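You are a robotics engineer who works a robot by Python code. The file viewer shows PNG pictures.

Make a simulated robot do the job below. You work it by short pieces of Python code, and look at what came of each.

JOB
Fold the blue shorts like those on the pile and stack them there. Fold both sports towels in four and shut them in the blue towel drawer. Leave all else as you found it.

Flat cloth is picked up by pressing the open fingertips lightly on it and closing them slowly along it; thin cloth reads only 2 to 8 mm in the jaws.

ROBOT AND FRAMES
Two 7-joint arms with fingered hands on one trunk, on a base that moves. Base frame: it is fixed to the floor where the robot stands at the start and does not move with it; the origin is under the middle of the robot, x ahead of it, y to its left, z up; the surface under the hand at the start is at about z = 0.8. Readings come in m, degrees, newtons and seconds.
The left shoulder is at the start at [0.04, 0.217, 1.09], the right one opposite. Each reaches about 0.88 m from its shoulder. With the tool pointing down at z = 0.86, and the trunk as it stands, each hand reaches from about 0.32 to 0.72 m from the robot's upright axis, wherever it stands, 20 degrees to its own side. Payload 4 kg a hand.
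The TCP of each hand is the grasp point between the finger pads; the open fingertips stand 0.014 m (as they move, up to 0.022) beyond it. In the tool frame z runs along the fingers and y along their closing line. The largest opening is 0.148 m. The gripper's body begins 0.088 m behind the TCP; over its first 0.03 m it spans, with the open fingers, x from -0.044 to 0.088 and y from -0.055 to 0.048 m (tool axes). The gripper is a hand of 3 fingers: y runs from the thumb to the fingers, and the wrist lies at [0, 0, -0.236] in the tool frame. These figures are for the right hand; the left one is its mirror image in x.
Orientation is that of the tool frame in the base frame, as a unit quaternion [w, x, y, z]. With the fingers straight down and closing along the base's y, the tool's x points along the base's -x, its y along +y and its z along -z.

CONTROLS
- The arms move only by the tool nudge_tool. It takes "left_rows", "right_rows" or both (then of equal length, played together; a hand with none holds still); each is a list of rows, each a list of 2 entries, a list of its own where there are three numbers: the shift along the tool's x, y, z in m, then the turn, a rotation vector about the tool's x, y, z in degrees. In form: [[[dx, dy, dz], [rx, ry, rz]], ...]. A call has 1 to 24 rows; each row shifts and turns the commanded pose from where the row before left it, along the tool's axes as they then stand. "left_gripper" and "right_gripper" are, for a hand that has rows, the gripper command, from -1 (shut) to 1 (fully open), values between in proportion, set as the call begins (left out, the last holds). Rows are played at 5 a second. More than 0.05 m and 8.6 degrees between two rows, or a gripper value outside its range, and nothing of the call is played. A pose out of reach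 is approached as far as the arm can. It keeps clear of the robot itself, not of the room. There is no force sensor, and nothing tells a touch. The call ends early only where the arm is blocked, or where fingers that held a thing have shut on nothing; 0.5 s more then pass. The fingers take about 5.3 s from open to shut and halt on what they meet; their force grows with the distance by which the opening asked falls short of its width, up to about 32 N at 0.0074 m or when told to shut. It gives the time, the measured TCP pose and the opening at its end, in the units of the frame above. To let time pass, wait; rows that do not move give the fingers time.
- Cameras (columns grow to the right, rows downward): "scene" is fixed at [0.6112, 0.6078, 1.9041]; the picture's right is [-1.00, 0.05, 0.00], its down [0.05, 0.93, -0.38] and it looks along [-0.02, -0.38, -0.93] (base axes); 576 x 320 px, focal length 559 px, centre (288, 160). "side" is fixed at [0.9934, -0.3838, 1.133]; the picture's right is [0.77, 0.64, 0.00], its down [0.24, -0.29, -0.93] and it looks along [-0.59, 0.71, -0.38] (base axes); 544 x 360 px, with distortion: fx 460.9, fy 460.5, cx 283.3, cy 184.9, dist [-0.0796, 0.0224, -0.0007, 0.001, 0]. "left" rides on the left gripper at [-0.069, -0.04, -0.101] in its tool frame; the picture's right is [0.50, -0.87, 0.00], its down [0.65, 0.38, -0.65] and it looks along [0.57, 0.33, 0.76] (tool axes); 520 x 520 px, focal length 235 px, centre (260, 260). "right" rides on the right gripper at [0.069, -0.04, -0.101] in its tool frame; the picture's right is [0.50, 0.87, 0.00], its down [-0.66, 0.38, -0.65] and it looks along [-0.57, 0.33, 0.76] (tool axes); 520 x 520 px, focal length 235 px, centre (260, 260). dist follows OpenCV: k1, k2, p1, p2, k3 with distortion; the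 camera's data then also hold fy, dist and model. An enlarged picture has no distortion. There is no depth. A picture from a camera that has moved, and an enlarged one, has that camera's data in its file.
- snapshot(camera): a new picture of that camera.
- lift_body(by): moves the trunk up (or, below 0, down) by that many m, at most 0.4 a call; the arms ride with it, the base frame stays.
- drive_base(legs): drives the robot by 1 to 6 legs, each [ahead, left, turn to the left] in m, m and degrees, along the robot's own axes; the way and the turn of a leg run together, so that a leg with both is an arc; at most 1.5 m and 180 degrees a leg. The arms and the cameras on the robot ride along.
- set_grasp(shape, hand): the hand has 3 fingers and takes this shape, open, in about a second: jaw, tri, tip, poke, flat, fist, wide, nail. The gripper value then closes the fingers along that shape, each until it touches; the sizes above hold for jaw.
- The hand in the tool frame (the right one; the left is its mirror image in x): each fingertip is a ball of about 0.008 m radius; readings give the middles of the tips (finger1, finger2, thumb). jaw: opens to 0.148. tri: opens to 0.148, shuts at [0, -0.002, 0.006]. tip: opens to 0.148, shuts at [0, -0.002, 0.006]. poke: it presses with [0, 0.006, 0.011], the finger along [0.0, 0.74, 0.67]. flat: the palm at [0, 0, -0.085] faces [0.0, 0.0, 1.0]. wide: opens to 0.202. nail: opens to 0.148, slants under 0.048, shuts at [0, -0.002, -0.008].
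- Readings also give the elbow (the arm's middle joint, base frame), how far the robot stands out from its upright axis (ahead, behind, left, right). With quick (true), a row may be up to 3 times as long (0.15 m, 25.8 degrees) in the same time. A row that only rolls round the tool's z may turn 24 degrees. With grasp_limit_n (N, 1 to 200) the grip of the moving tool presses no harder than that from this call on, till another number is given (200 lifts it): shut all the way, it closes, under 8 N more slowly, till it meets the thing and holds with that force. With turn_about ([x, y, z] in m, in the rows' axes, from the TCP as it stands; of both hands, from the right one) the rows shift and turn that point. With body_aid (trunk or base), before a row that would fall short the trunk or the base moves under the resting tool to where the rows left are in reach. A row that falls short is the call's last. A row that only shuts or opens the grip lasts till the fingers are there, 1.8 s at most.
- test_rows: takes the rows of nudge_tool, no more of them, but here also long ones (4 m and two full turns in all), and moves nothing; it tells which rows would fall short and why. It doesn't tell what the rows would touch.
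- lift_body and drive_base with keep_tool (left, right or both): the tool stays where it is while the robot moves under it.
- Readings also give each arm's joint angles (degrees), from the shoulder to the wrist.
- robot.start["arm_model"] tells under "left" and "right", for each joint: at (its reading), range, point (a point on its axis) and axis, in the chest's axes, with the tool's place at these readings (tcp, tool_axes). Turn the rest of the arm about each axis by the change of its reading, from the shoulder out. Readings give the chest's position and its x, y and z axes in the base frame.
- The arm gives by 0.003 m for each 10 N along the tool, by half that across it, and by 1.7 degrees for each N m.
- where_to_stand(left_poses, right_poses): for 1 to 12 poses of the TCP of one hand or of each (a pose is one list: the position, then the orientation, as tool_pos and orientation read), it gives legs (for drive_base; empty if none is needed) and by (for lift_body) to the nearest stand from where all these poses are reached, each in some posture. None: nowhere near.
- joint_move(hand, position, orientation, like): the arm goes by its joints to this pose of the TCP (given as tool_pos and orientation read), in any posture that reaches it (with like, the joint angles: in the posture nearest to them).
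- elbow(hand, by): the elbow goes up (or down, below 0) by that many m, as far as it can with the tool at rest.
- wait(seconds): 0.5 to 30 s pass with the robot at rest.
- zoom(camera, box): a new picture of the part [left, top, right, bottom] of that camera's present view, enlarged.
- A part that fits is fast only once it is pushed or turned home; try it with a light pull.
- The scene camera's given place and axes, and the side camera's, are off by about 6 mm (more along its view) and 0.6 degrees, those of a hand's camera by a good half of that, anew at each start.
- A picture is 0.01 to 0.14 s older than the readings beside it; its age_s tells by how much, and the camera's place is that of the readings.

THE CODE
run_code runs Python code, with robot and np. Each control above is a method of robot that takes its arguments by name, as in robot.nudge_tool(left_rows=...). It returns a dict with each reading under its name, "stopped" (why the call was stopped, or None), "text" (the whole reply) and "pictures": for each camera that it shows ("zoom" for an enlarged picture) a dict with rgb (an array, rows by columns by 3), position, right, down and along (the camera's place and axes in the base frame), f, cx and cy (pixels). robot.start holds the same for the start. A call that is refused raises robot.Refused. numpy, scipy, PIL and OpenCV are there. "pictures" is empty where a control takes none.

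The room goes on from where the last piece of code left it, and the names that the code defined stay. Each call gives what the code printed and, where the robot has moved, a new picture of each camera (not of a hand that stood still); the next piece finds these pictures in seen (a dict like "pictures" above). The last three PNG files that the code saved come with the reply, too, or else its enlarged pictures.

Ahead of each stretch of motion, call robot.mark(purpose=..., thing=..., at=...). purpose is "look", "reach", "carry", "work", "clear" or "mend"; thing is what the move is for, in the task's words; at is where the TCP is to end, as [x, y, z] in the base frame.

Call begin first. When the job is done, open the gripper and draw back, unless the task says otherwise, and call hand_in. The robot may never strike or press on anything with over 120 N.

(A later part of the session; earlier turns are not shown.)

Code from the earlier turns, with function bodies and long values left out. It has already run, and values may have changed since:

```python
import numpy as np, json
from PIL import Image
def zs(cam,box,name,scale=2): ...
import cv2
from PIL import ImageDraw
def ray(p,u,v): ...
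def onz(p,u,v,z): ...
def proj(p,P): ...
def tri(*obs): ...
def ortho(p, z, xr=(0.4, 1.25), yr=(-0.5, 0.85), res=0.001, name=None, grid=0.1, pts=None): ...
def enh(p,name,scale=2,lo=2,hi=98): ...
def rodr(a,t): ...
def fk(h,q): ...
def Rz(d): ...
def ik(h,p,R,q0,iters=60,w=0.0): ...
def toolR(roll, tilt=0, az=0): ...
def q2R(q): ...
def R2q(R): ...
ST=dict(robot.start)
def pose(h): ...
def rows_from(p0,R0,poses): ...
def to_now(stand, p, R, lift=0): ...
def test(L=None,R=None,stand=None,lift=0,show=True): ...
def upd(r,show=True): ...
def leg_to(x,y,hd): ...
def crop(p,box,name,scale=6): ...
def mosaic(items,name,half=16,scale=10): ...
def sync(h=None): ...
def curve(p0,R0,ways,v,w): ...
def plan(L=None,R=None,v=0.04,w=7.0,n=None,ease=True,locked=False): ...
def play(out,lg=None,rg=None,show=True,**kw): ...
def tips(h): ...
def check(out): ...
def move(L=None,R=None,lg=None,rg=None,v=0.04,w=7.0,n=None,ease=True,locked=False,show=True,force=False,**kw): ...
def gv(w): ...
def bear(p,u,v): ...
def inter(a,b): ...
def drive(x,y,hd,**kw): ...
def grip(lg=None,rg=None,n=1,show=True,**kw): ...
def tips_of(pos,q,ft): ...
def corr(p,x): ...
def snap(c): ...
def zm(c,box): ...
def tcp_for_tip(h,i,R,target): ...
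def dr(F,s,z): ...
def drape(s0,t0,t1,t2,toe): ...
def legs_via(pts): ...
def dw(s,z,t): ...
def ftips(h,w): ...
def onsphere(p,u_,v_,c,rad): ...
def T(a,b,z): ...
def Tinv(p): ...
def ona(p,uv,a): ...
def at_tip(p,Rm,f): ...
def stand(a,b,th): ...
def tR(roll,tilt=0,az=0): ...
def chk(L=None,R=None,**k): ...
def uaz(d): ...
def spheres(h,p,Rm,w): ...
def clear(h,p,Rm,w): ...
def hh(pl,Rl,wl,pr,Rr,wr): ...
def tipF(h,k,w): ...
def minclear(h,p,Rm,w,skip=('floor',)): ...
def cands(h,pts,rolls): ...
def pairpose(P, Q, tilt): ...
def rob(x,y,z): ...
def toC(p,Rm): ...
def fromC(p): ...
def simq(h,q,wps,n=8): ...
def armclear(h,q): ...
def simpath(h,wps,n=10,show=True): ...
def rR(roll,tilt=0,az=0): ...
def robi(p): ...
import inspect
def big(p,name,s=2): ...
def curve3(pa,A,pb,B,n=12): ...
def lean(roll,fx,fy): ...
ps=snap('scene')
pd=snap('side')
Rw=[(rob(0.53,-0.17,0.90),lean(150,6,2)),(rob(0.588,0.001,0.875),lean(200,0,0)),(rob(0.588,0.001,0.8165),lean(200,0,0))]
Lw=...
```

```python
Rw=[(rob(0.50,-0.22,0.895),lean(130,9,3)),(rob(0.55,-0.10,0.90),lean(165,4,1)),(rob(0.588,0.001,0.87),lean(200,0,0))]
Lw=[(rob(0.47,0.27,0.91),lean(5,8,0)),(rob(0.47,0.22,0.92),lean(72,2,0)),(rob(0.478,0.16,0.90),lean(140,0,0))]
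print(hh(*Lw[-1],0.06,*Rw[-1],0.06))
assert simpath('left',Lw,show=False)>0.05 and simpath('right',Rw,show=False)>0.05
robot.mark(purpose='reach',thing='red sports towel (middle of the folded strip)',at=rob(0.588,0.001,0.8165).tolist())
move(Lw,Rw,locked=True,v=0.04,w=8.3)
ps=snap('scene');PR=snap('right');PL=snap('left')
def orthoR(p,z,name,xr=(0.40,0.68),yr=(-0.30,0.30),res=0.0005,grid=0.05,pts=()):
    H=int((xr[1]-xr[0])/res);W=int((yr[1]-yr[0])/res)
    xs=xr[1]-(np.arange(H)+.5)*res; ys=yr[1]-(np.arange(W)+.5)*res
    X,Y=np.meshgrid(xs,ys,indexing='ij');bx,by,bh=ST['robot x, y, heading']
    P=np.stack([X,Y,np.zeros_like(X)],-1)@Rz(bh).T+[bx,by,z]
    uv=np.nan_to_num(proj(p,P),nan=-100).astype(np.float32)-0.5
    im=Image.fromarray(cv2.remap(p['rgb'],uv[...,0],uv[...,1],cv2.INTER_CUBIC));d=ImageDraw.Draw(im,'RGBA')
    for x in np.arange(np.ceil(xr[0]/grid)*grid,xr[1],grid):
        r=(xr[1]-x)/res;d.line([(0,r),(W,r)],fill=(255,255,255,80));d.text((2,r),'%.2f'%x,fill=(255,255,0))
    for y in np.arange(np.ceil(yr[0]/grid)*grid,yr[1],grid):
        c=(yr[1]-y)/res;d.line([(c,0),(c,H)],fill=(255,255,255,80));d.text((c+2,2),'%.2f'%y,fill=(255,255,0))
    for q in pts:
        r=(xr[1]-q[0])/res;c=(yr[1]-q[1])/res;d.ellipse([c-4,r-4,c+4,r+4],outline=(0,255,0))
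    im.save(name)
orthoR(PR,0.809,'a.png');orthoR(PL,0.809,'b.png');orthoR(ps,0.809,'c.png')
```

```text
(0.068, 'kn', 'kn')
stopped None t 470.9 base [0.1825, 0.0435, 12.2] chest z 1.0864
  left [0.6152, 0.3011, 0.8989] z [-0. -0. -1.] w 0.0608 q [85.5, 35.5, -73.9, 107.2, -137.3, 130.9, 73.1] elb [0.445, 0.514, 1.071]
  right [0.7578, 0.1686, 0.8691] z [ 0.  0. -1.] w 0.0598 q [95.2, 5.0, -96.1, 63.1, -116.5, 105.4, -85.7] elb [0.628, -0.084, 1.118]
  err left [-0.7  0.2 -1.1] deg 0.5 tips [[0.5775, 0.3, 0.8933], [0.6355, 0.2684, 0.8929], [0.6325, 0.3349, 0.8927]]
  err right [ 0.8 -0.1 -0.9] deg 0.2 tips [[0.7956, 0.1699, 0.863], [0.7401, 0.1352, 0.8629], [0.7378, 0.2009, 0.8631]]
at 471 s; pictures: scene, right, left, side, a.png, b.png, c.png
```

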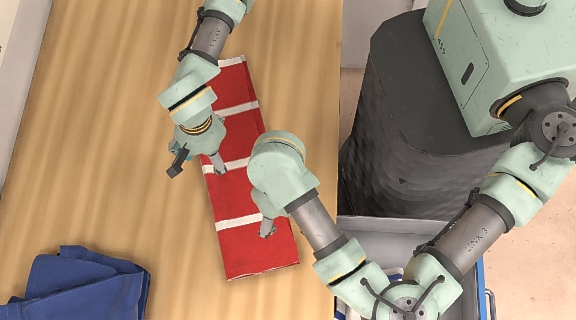

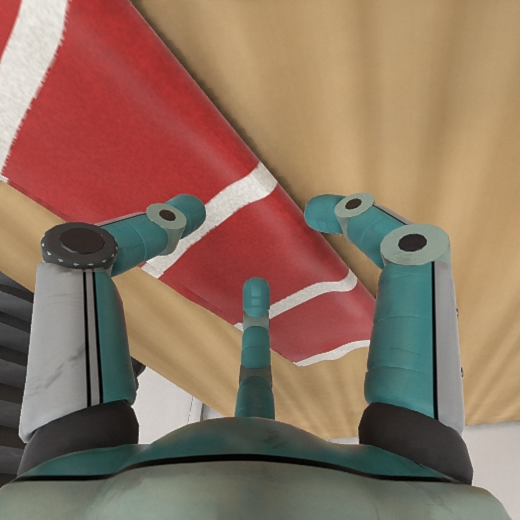

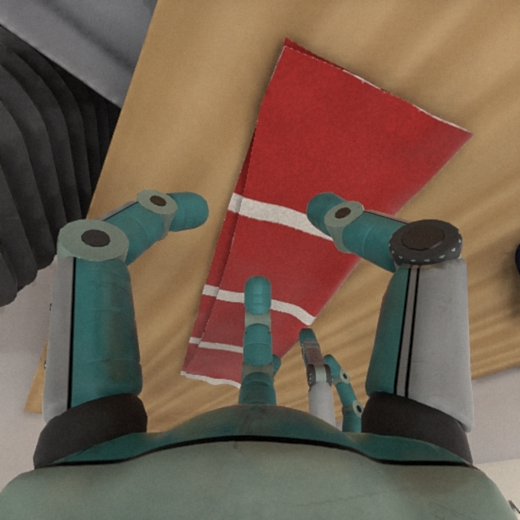

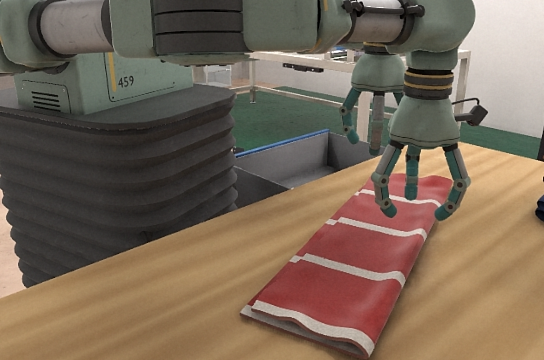

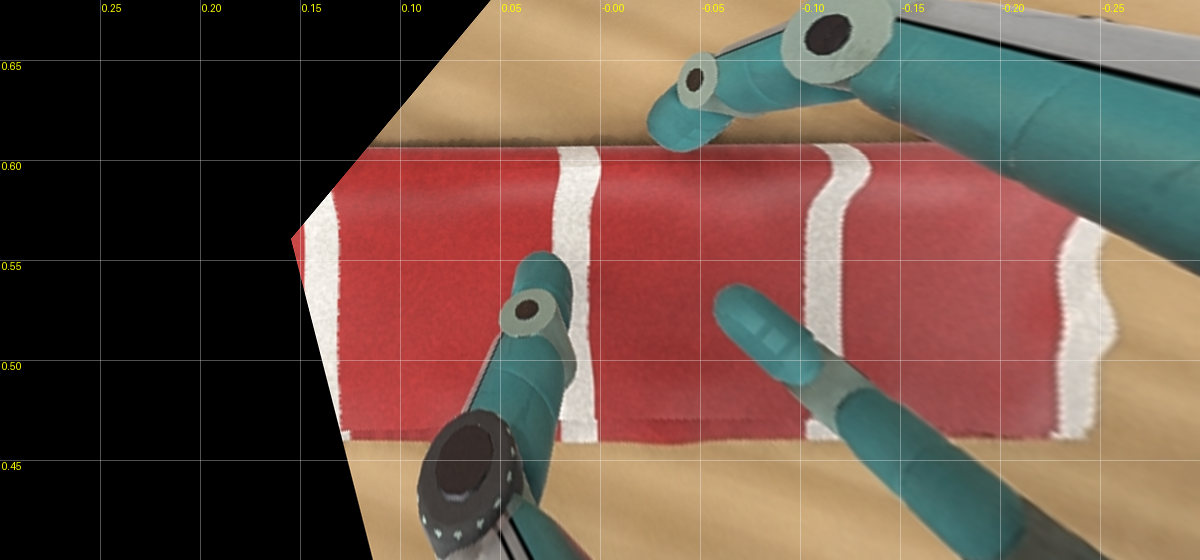

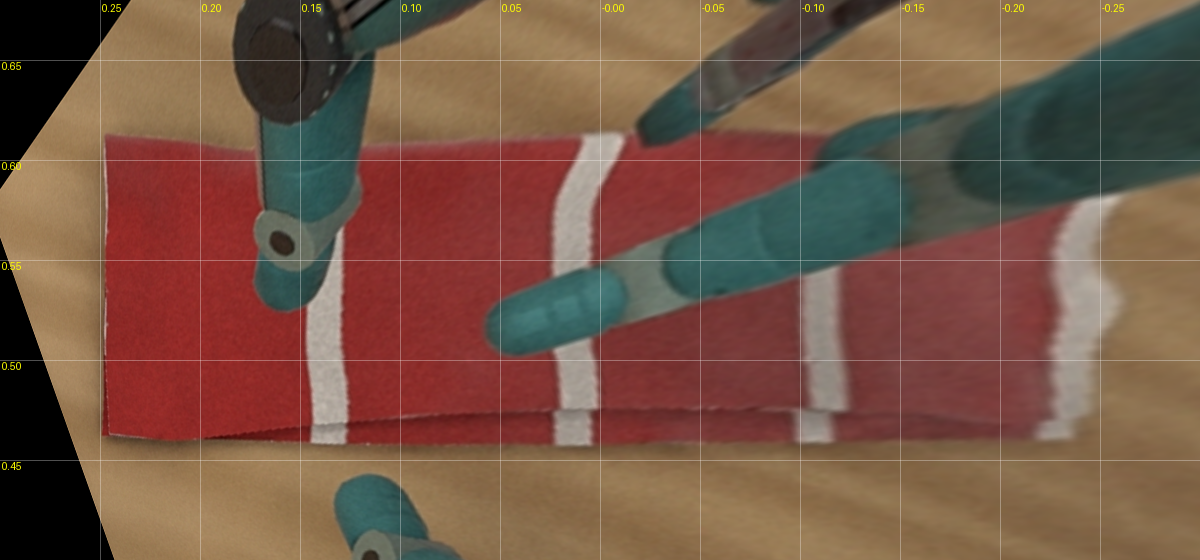

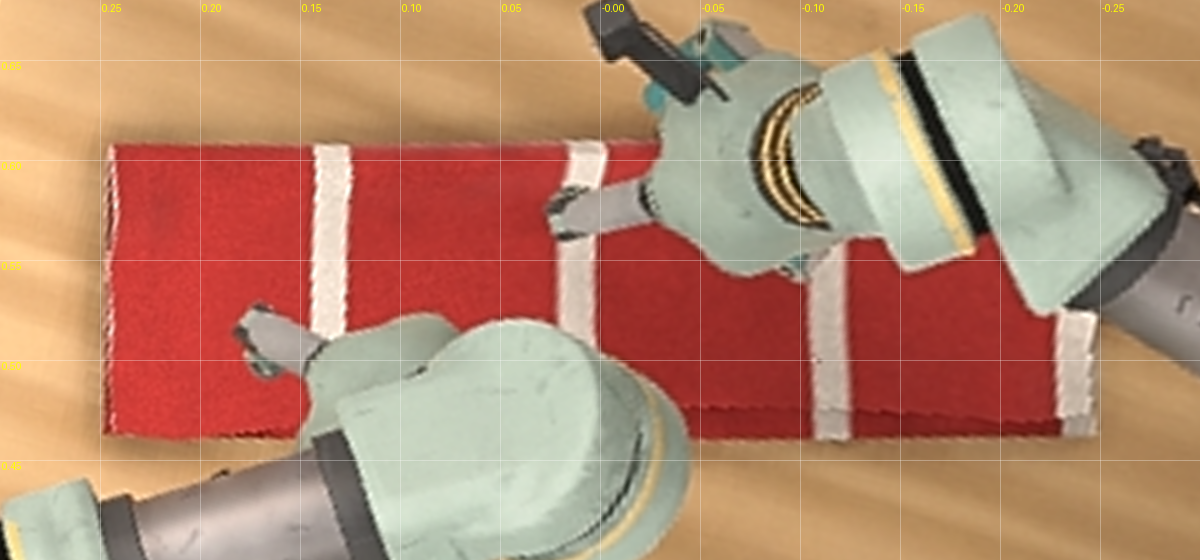

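```python
RF=lean(200,0,0)
move(R=[(rob(0.588,0.0,0.8165),RF)],v=0.014)
move(R=[(rob(0.577,0.0,0.8168),RF)],n=11,ease=False,rg=-0.97,grasp_limit_n=20,show=False)
grip(rg=-0.97,n=1)
zr=zm('right',[170,140,350,320]);big(zr,'a.png',2)
zd=zm('side',[290,160,470,290]);big(zd,'b.png',2)
```

```text
stopped None t 472.4 base [0.1825, 0.0435, 12.2] chest z 1.087
  left [0.6145, 0.3, 0.899] z [-0.  0. -1.] w 0.0608 q [85.5, 35.4, -74.1, 107.1, -137.2, 130.6, 73.3] elb [0.446, 0.514, 1.071]
  right [0.7577, 0.1673, 0.8198] z [ 0.  0. -1.] w 0.0601 q [89.5, 5.0, -95.4, 62.6, -120.0, 102.2, -84.2] elb [0.629, -0.084, 1.082]
  err right [ 0.5 -0.5  3.3] deg 0.1 tips [[0.7955, 0.1686, 0.8137], [0.74, 0.1339, 0.8136], [0.7377, 0.1996, 0.8138]]
stopped None t 477.8 base [0.1825, 0.0435, 12.2] chest z 1.0869
  left [0.615, 0.3004, 0.8987] z [-0. -0. -1.] w 0.0608 q [85.5, 35.4, -74.1, 107.2, -137.2, 130.6, 73.3] elb [0.446, 0.514, 1.071]
  right [0.7489, 0.165, 0.8185] z [ 0.01  0.   -1.  ] w 0.018 q [89.5, 6.3, -95.2, 66.7, -120.6, 101.9, -81.4] elb [0.631, -0.092, 1.081]
  tips right [[0.0022, 0.0026, 0.0052], [-0.0199, 0.0065, 0.003], [0.0003, -0.0139, 0.0044]] err [ 2.4 -0.4  1.7]
at 478 s; pictures: scene, right, side, a.png, b.png
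```

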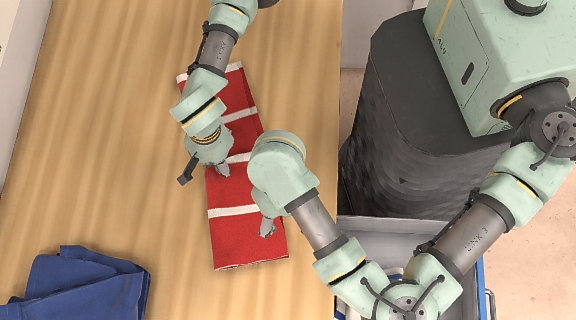

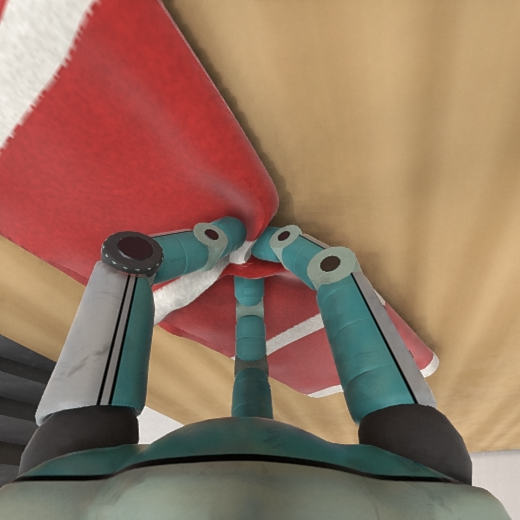

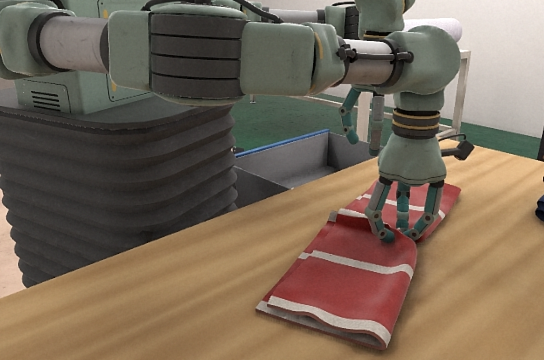

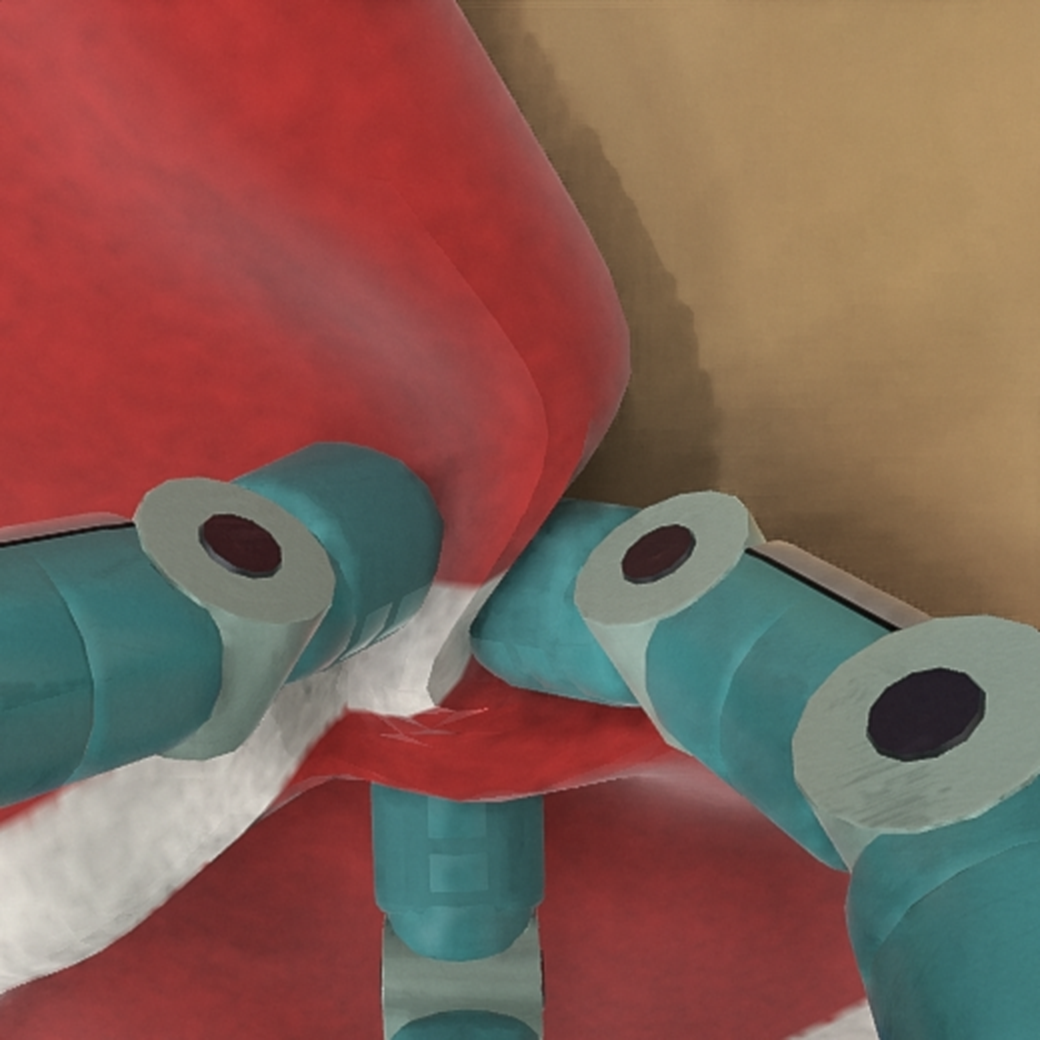

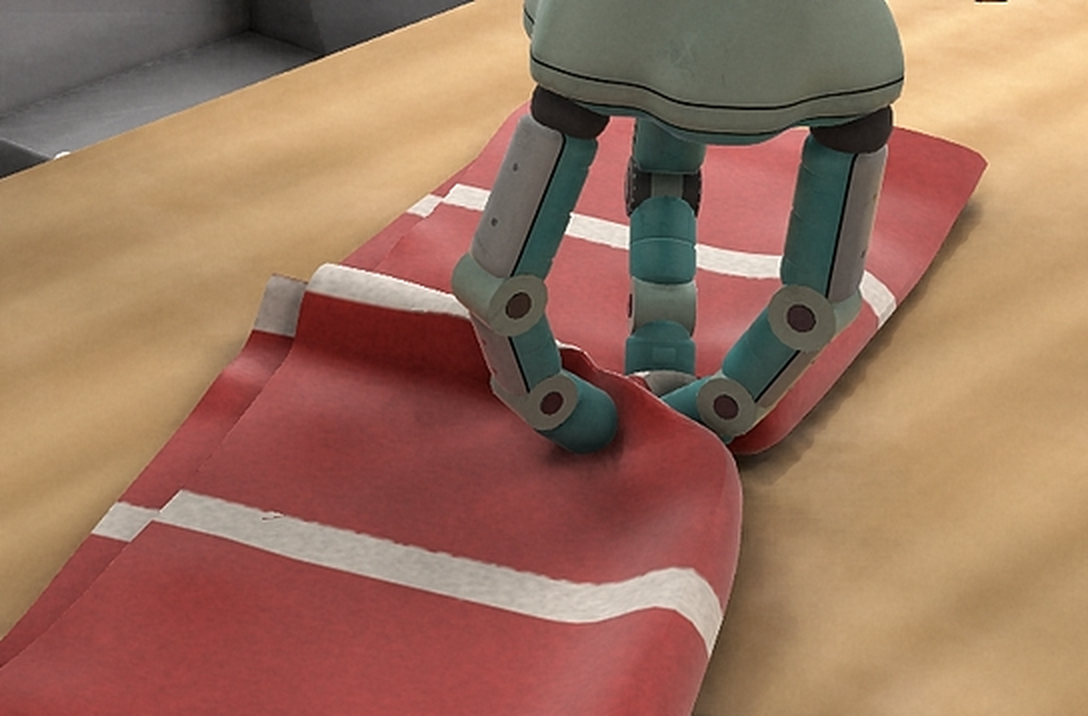

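```python
PL=snap('left');ps=snap('scene')
zl=zm('left',[170,230,330,390]);big(zl,'a.png',2)
for rl,lf,w_ in [(180,15,0.05),(180,20,0.05),(170,15,0.05),(170,20,0.05),(165,15,0.05)]:
  for az,tl in [(140,18),(140,24),(150,20)]:
    pl=rob(0.495,0.003,0.82);Rl=lean(rl,lf,0)
    print(rl,lf,az,tl,hh(pl,Rl,w_,rob(0.578,0,0.828),rR(200,tl,az),0.012),hh(pl,Rl,0.01,rob(0.578,0,0.828),rR(200,tl,az),0.012))
  print('   ',simq('left',np.array(ST['left_joint angles']),[(rob(0.49,0.02,0.87),Rl),(pl,Rl)])[-1])
```

```text
180 15 140 18 (0.007, 'kn', 'kn') (0.016, 'kn', 'kn')
180 15 140 24 (0.01, 'kn', 'kn') (0.02, 'kn', 'kn')
180 15 150 20 (0.008, 'kn', 'kn') (0.018, 'kn', 'kn')
    ([75.0, 14.0, -78.0, 105.0, -161.0, 125.0, 131.0], 0.0003)
180 20 140 18 (0.011, 'kn', 'kn') (0.02, 'kn', 'kn')
180 20 140 24 (0.013, 'dip', 'dip') (0.023, 'kn', 'kn')
180 20 150 20 (0.012, 'dip', 'dip') (0.021, 'kn', 'kn')
    ([78.0, 15.0, -84.0, 109.0, -161.0, 120.0, 139.0], 0.0002)
170 15 140 18 (0.008, 'kn', 'kn') (0.017, 'kn', 'kn')
170 15 140 24 (0.011, 'kn', 'kn') (0.02, 'kn', 'kn')
170 15 150 20 (0.01, 'kn', 'kn') (0.019, 'kn', 'kn')
    ([75.0, 14.0, -78.0, 105.0, -161.0, 125.0, 121.0], 0.0003)
170 20 140 18 (0.012, 'kn', 'kn') (0.02, 'kn', 'kn')
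170 20 140 24 (0.015, 'kn', 'kn') (0.024, 'kn', 'kn')
170 20 150 20 (0.014, 'kn', 'kn') (0.022, 'kn', 'kn')
    ([78.0, 15.0, -84.0, 109.0, -161.0, 120.0, 129.0], 0.0002)
165 15 140 18 (0.01, 'kn', 'kn') (0.018, 'kn', 'kn')
165 15 140 24 (0.013, 'kn', 'kn') (0.021, 'kn', 'kn')
165 15 150 20 (0.012, 'kn', 'kn') (0.02, 'kn', 'kn')
    ([75.0, 14.0, -78.0, 105.0, -161.0, 125.0, 116.0], 0.0003)
at 478 s; pictures: a.png
```

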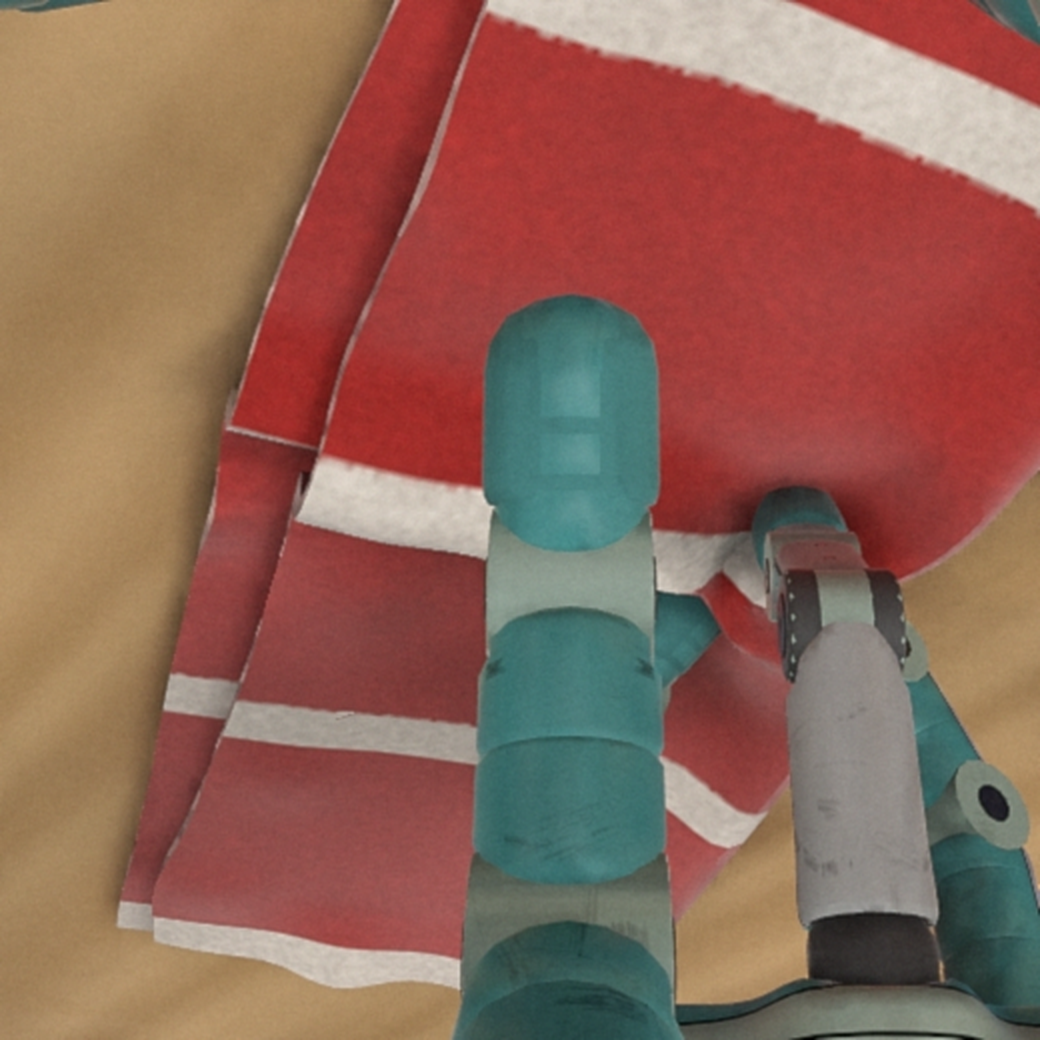

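```python
zsn=zm('scene',[160,40,320,290]);pd=snap('side')
orthoR(zsn,0.808,'a.png');orthoR(PL,0.807,'b.png');orthoR(pd,0.807,'c.png')
for nme,a,b in [('bottom crest',(272,275),(228,429)),('top crest',(325,265),(298,515))]:
    X,r_=tri((zd,a[0]/2,a[1]/2),(zl,b[0]/2,b[1]/2));print(nme,robi(X).round(4),np.round(r_,4))
```

```text
bottom crest [0.4604 0.0158 0.8211] [0.0003 0.0003]
top crest [0.4772 0.0096 0.831 ] [0.0009 0.0009]
at 478 s; pictures: a.png, b.png, c.png
```

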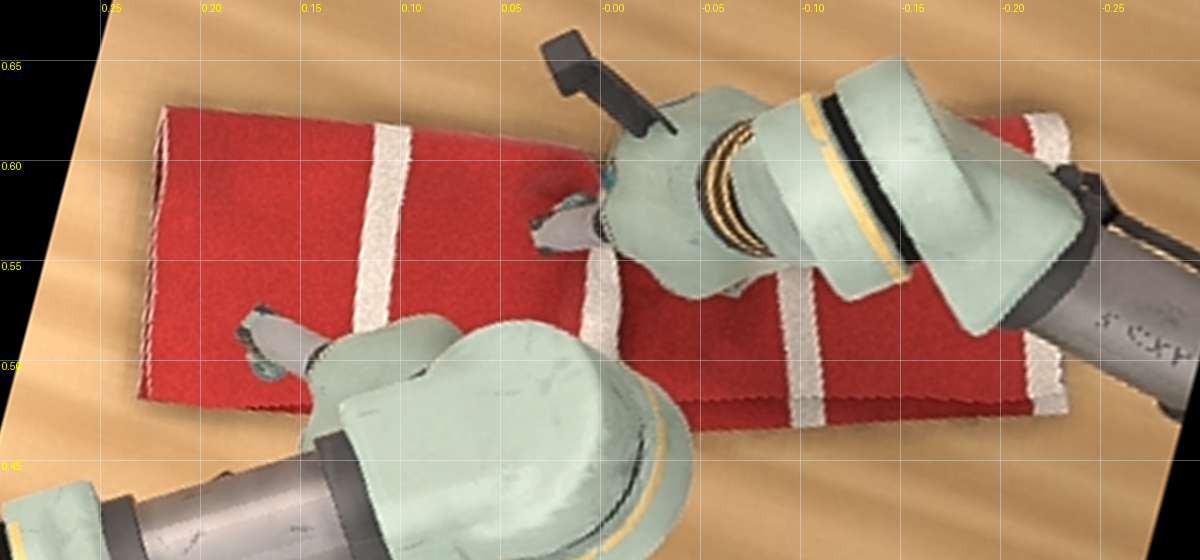

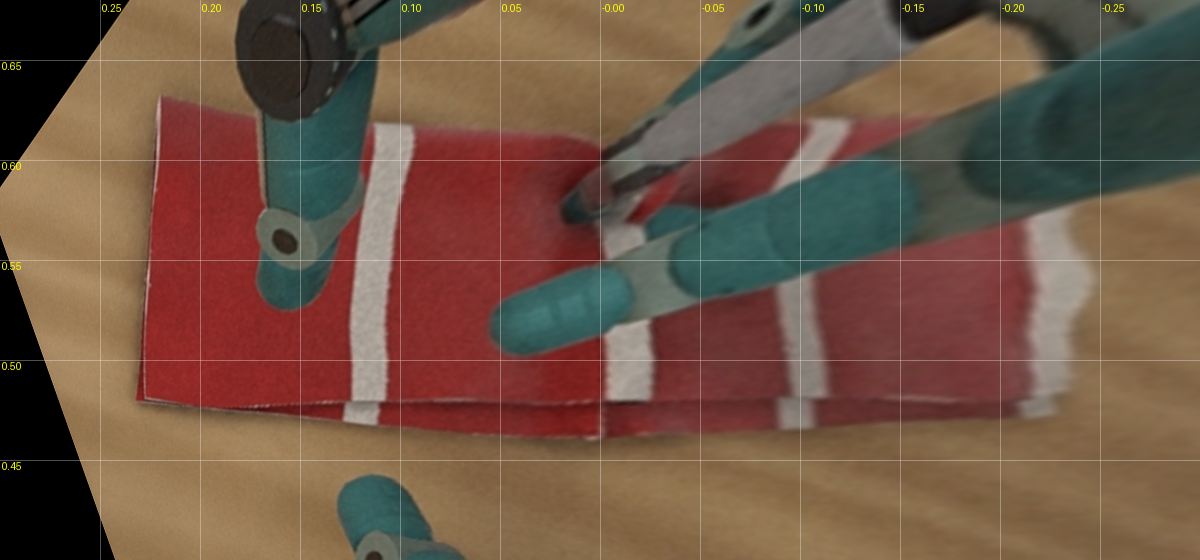

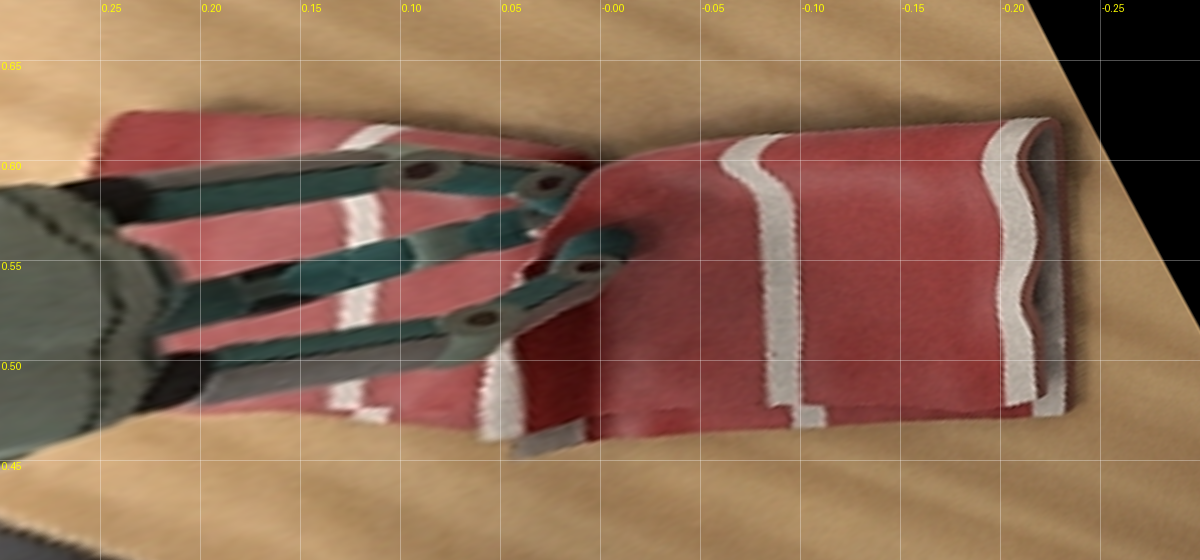

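```python
RN=lean(120,4,5)
for az,tl in [(135,22),(135,25),(135,28),(145,22),(145,25)]:
    pr=rob(0.578,0,0.829)
    print(az,tl,hh(rob(0.501,0.016,0.8208),RN,0.06,pr,rR(200,tl,az),0.014),hh(rob(0.501,0.012,0.818),RN,0.012,pr,rR(200,tl,az),0.014),hh(rob(0.495,0.02,0.86),RN,0.06,pr,rR(200,tl,az),0.014),simq('right',np.array(ST['right_joint angles']),[(pr,rR(200,tl,az))])[-1])
print(simq('left',np.array(ST['left_joint angles']),[(rob(0.495,0.02,0.86),RN),(rob(0.501,0.016,0.8208),RN)]))
for n_,c,r_ in spheres('left',rob(0.501,0.016,0.8208),RN,0.06):
    if n_=='tip': print(robi(T(*c)).round(4))
```

```text
135 22 (0.008, 'kn', 'kn') (0.014, 'kn', 'dip') (0.015, 'dip', 'kn') ([86.0, 5.0, -89.0, 45.0, -106.0, 108.0, -105.0], 0.0001)
135 25 (0.01, 'kn', 'kn') (0.015, 'kn', 'dip') (0.017, 'dip', 'kn') ([86.0, 4.0, -89.0, 41.0, -104.0, 110.0, -109.0], 0.0002)
135 28 (0.012, 'kn', 'dip') (0.015, 'kn', 'dip') (0.02, 'dip', 'kn') ([85.0, 3.0, -89.0, 37.0, -103.0, 112.0, -113.0], 0.0002)
145 22 (0.008, 'kn', 'kn') (0.015, 'kn', 'dip') (0.015, 'dip', 'kn') ([87.0, 0.0, -93.0, 36.0, -106.0, 114.0, -112.0], 0.0002)
145 25 (0.01, 'kn', 'kn') (0.015, 'kn', 'dip') (0.018, 'dip', 'kn') ([87.0, -2.0, -94.0, 29.0, -105.0, 117.0, -118.0], 0.0003)
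[([86.0, 13.0, -83.0, 94.0, -142.0, 125.0, 66.0], 0.0), ([82.0, 12.0, -84.0, 92.0, -145.0, 122.0, 67.0], 0.0001)]
[0.5342 0.0354 0.8188]
[ 0.5015 -0.0213  0.8115]
[0.4685 0.0356 0.8142]
at 478 s; pictures: none, as the robot has not moved
```

```python
RN=lean(120,2,6);RF2=rR(200,27,138);pr=rob(0.578,0,0.828)
Lw=[(rob(0.482,0.10,0.89),lean(132,1,3)),(rob(0.497,0.018,0.865),RN)]
Rw=[(rob(0.578,0,0.825),rR(200,18,138)),(pr,RF2)]
print(hh(rob(0.501,0.016,0.821),RN,0.06,pr,RF2,0.014))
robot.mark(purpose='reach',thing='red sports towel (middle, open side)',at=rob(0.501,0.016,0.821).tolist())
move(Lw,Rw,locked=True,v=0.025,w=4)
PL=snap('left');pd=snap('side');ps=snap('scene')
zl=zm('left',[140,140,380,380]);big(zl,'a.png',2)
zd=zm('side',[290,160,470,290]);big(zd,'b.png',2)
zsn=zm('scene',[160,40,320,290]);orthoR(zsn,0.807,'c.png')
```

```text
(0.011, 'kn', 'dip')
stopped None t 480.7 base [0.1825, 0.0435, 12.2] chest z 1.0869
  left [0.6632, 0.1653, 0.8635] z [ 0.01  0.11 -0.99] w 0.0608 q [87.8, 11.6, -84.4, 92.4, -139.7, 126.0, 65.5] elb [0.525, 0.383, 1.077]
  right [0.749, 0.1644, 0.8266] z [-0.39  0.23 -0.89] w 0.0176 q [85.8, 3.2, -90.6, 38.1, -102.9, 112.6, -112.3] elb [0.626, -0.073, 1.061]
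  err left [-1.3 -0.8 -1.5] deg 0.2 tips [[0.6274, 0.1775, 0.8588], [0.6714, 0.1286, 0.8534], [0.6909, 0.1919, 0.8607]]
  err right [ 1.6 -1.2 -1.4] deg 0.2 tips [[0.7489, 0.1632, 0.8208], [0.7338, 0.1486, 0.8251], [0.7412, 0.1767, 0.8282]]
at 481 s; pictures: scene, right, left, side, a.png, b.png, c.png
```

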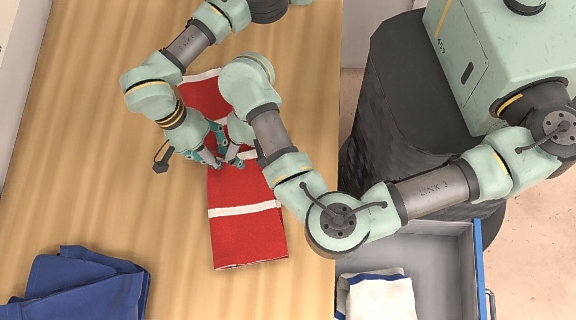

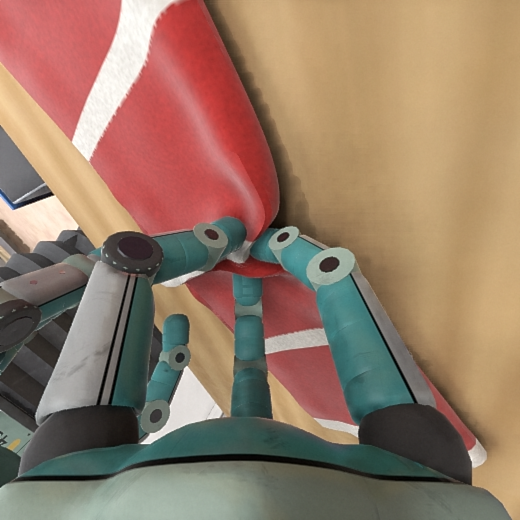

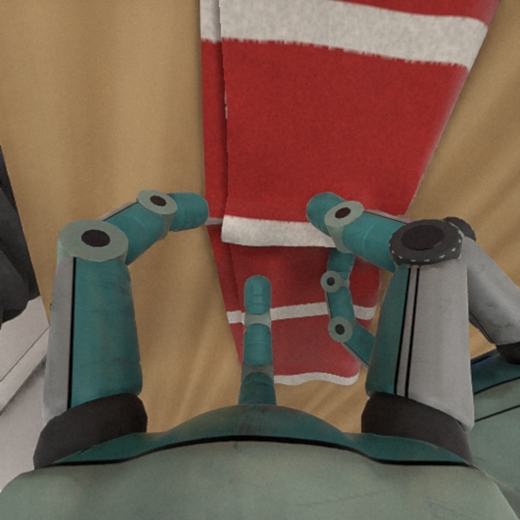

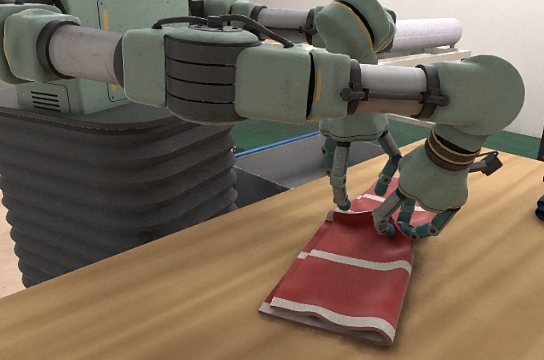

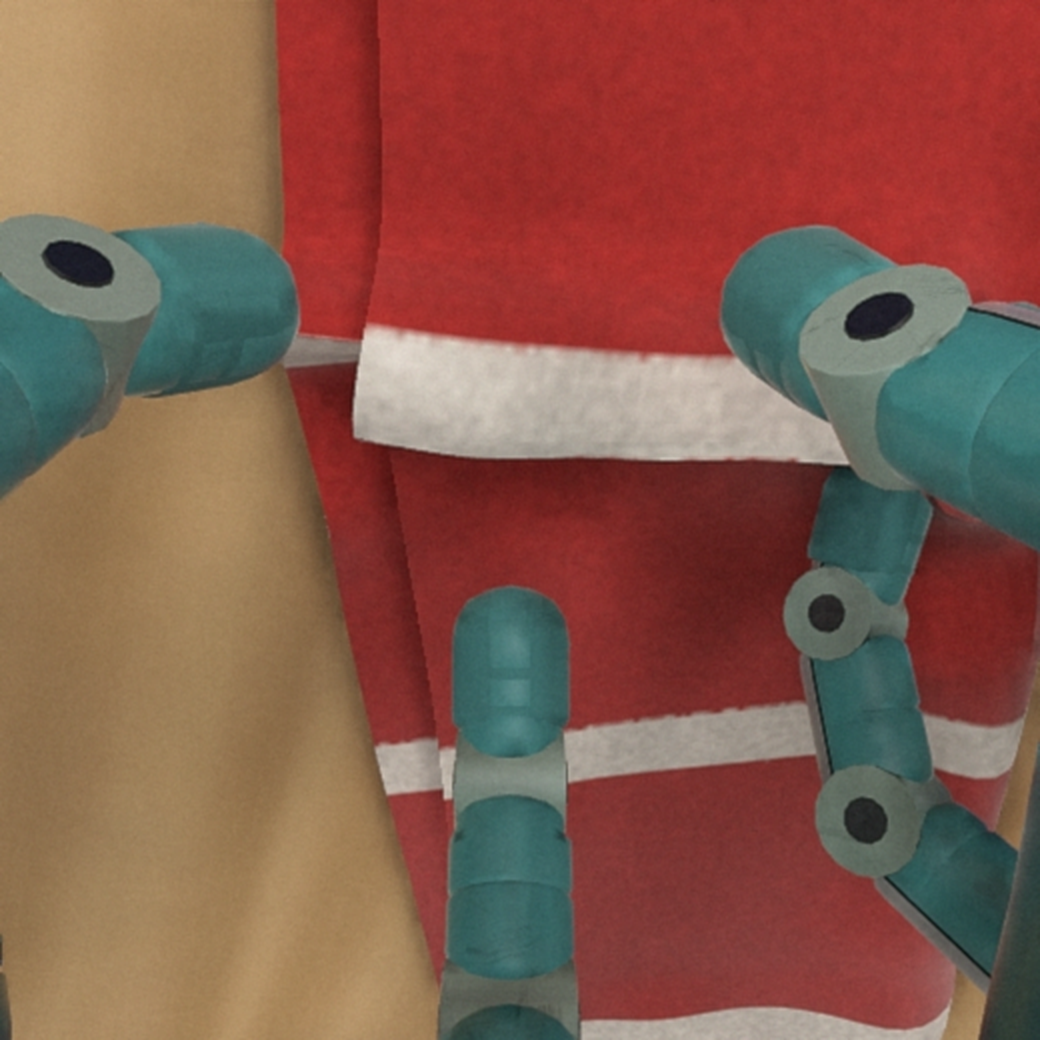

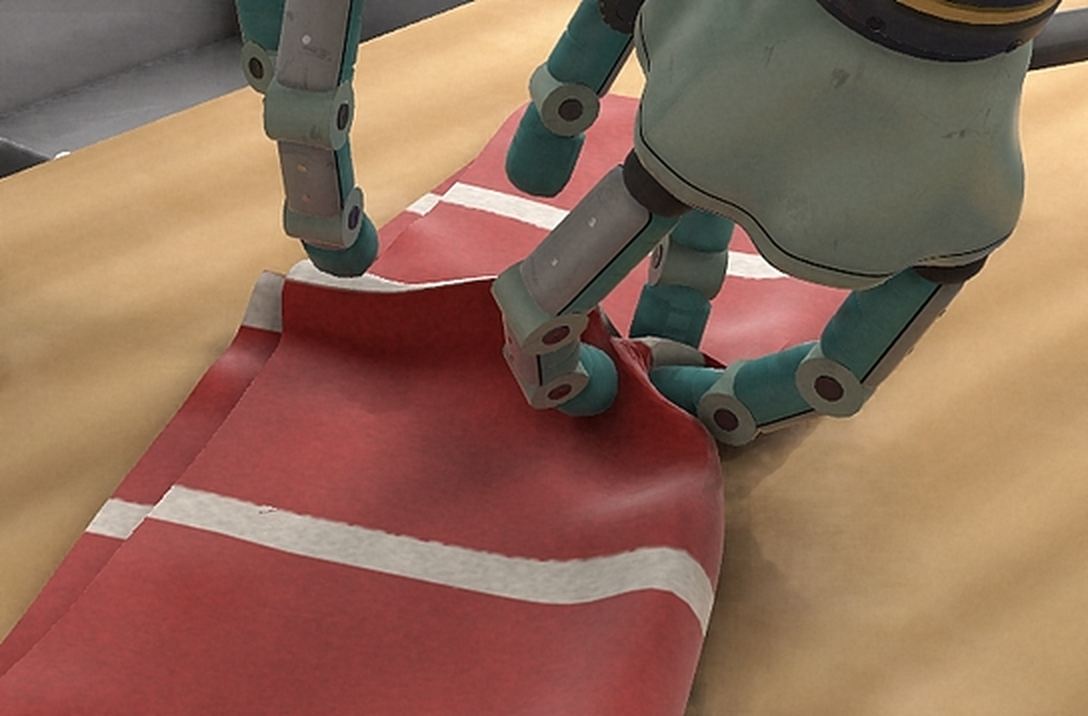

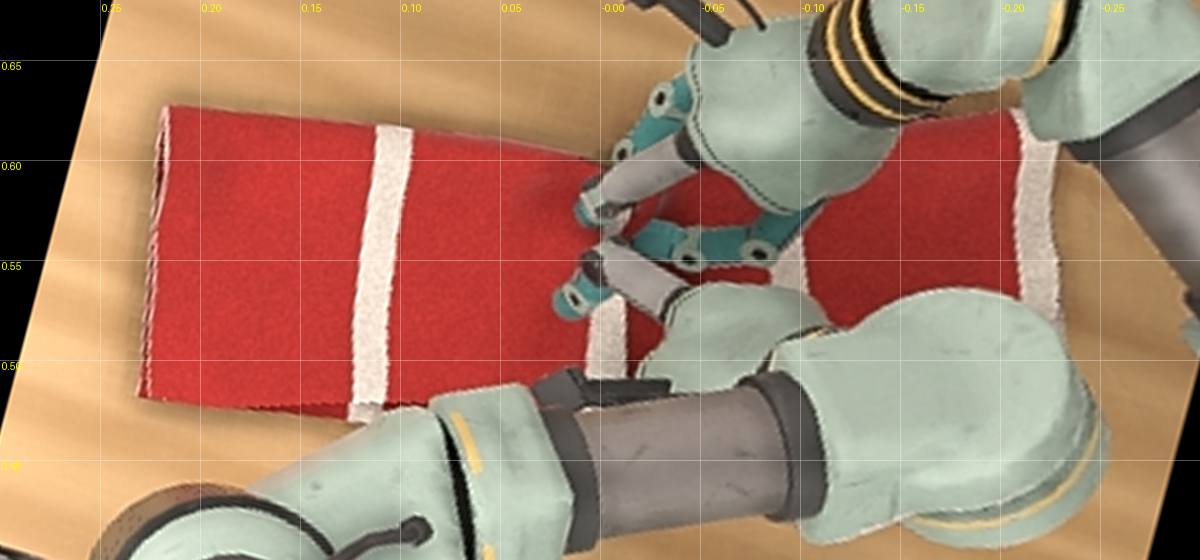

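```python
move(L=[(rob(0.500,0.0175,0.8215),RN)],v=0.013)
move(L=[(rob(0.500,0.012,0.8185),RN)],n=11,ease=False,lg=-0.97,grasp_limit_n=20,show=False)
grip(lg=-0.97,n=1)
zl=zm('left',[160,140,360,340]);big(zl,'a.png',2)
zd=zm('side',[290,160,470,290]);big(zd,'b.png',2)
zsn=zm('scene',[160,40,320,290]);orthoR(zsn,0.807,'c.png')
print('L tips',[robi(t).round(4).tolist() for t in tips('left')]);print('R tips',[robi(t).round(4).tolist() for t in tips('right')])
```

```text
stopped None t 482.1 base [0.1825, 0.0435, 12.2] chest z 1.087
  left [0.6664, 0.1651, 0.8227] z [ 0.01  0.11 -0.99] w 0.0608 q [83.4, 11.6, -85.7, 91.4, -141.9, 122.0, 66.9] elb [0.523, 0.383, 1.048]
  right [0.7485, 0.1642, 0.8268] z [-0.39  0.22 -0.89] w 0.0176 q [85.8, 3.1, -90.6, 38.0, -102.9, 112.6, -112.4] elb [0.625, -0.072, 1.061]
  err left [-1.1 -1.2  1.2] deg 0.2 tips [[0.6306, 0.1774, 0.8178], [0.6724, 0.13, 0.8138], [0.6942, 0.1916, 0.8199]]
stopped None t 487.7 base [0.1825, 0.0435, 12.2] chest z 1.0874
  left [0.6687, 0.1611, 0.821] z [ 0.01  0.11 -0.99] w 0.0079 q [82.6, 10.5, -84.9, 90.3, -143.7, 123.4, 65.9] elb [0.524, 0.377, 1.044]
  right [0.7483, 0.1647, 0.8266] z [-0.39  0.22 -0.89] w 0.0176 q [85.7, 3.1, -90.6, 37.9, -102.9, 112.6, -112.4] elb [0.625, -0.072, 1.061]
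  tips left [[-0.0102, 0.007, 0.0059], [0.0141, 0.0079, 0.0049], [0.0003, -0.0088, 0.0065]] err [0.  0.2 2.5]
L tips [[0.4891, 0.0182, 0.8153], [0.5005, -0.0033, 0.8144], [0.5081, 0.017, 0.8153]]
R tips [[0.5783, -0.0022, 0.8208], [0.5605, -0.0134, 0.8251], [0.5736, 0.0125, 0.8281]]
at 488 s; pictures: scene, left, side, a.png, b.png, c.png
```

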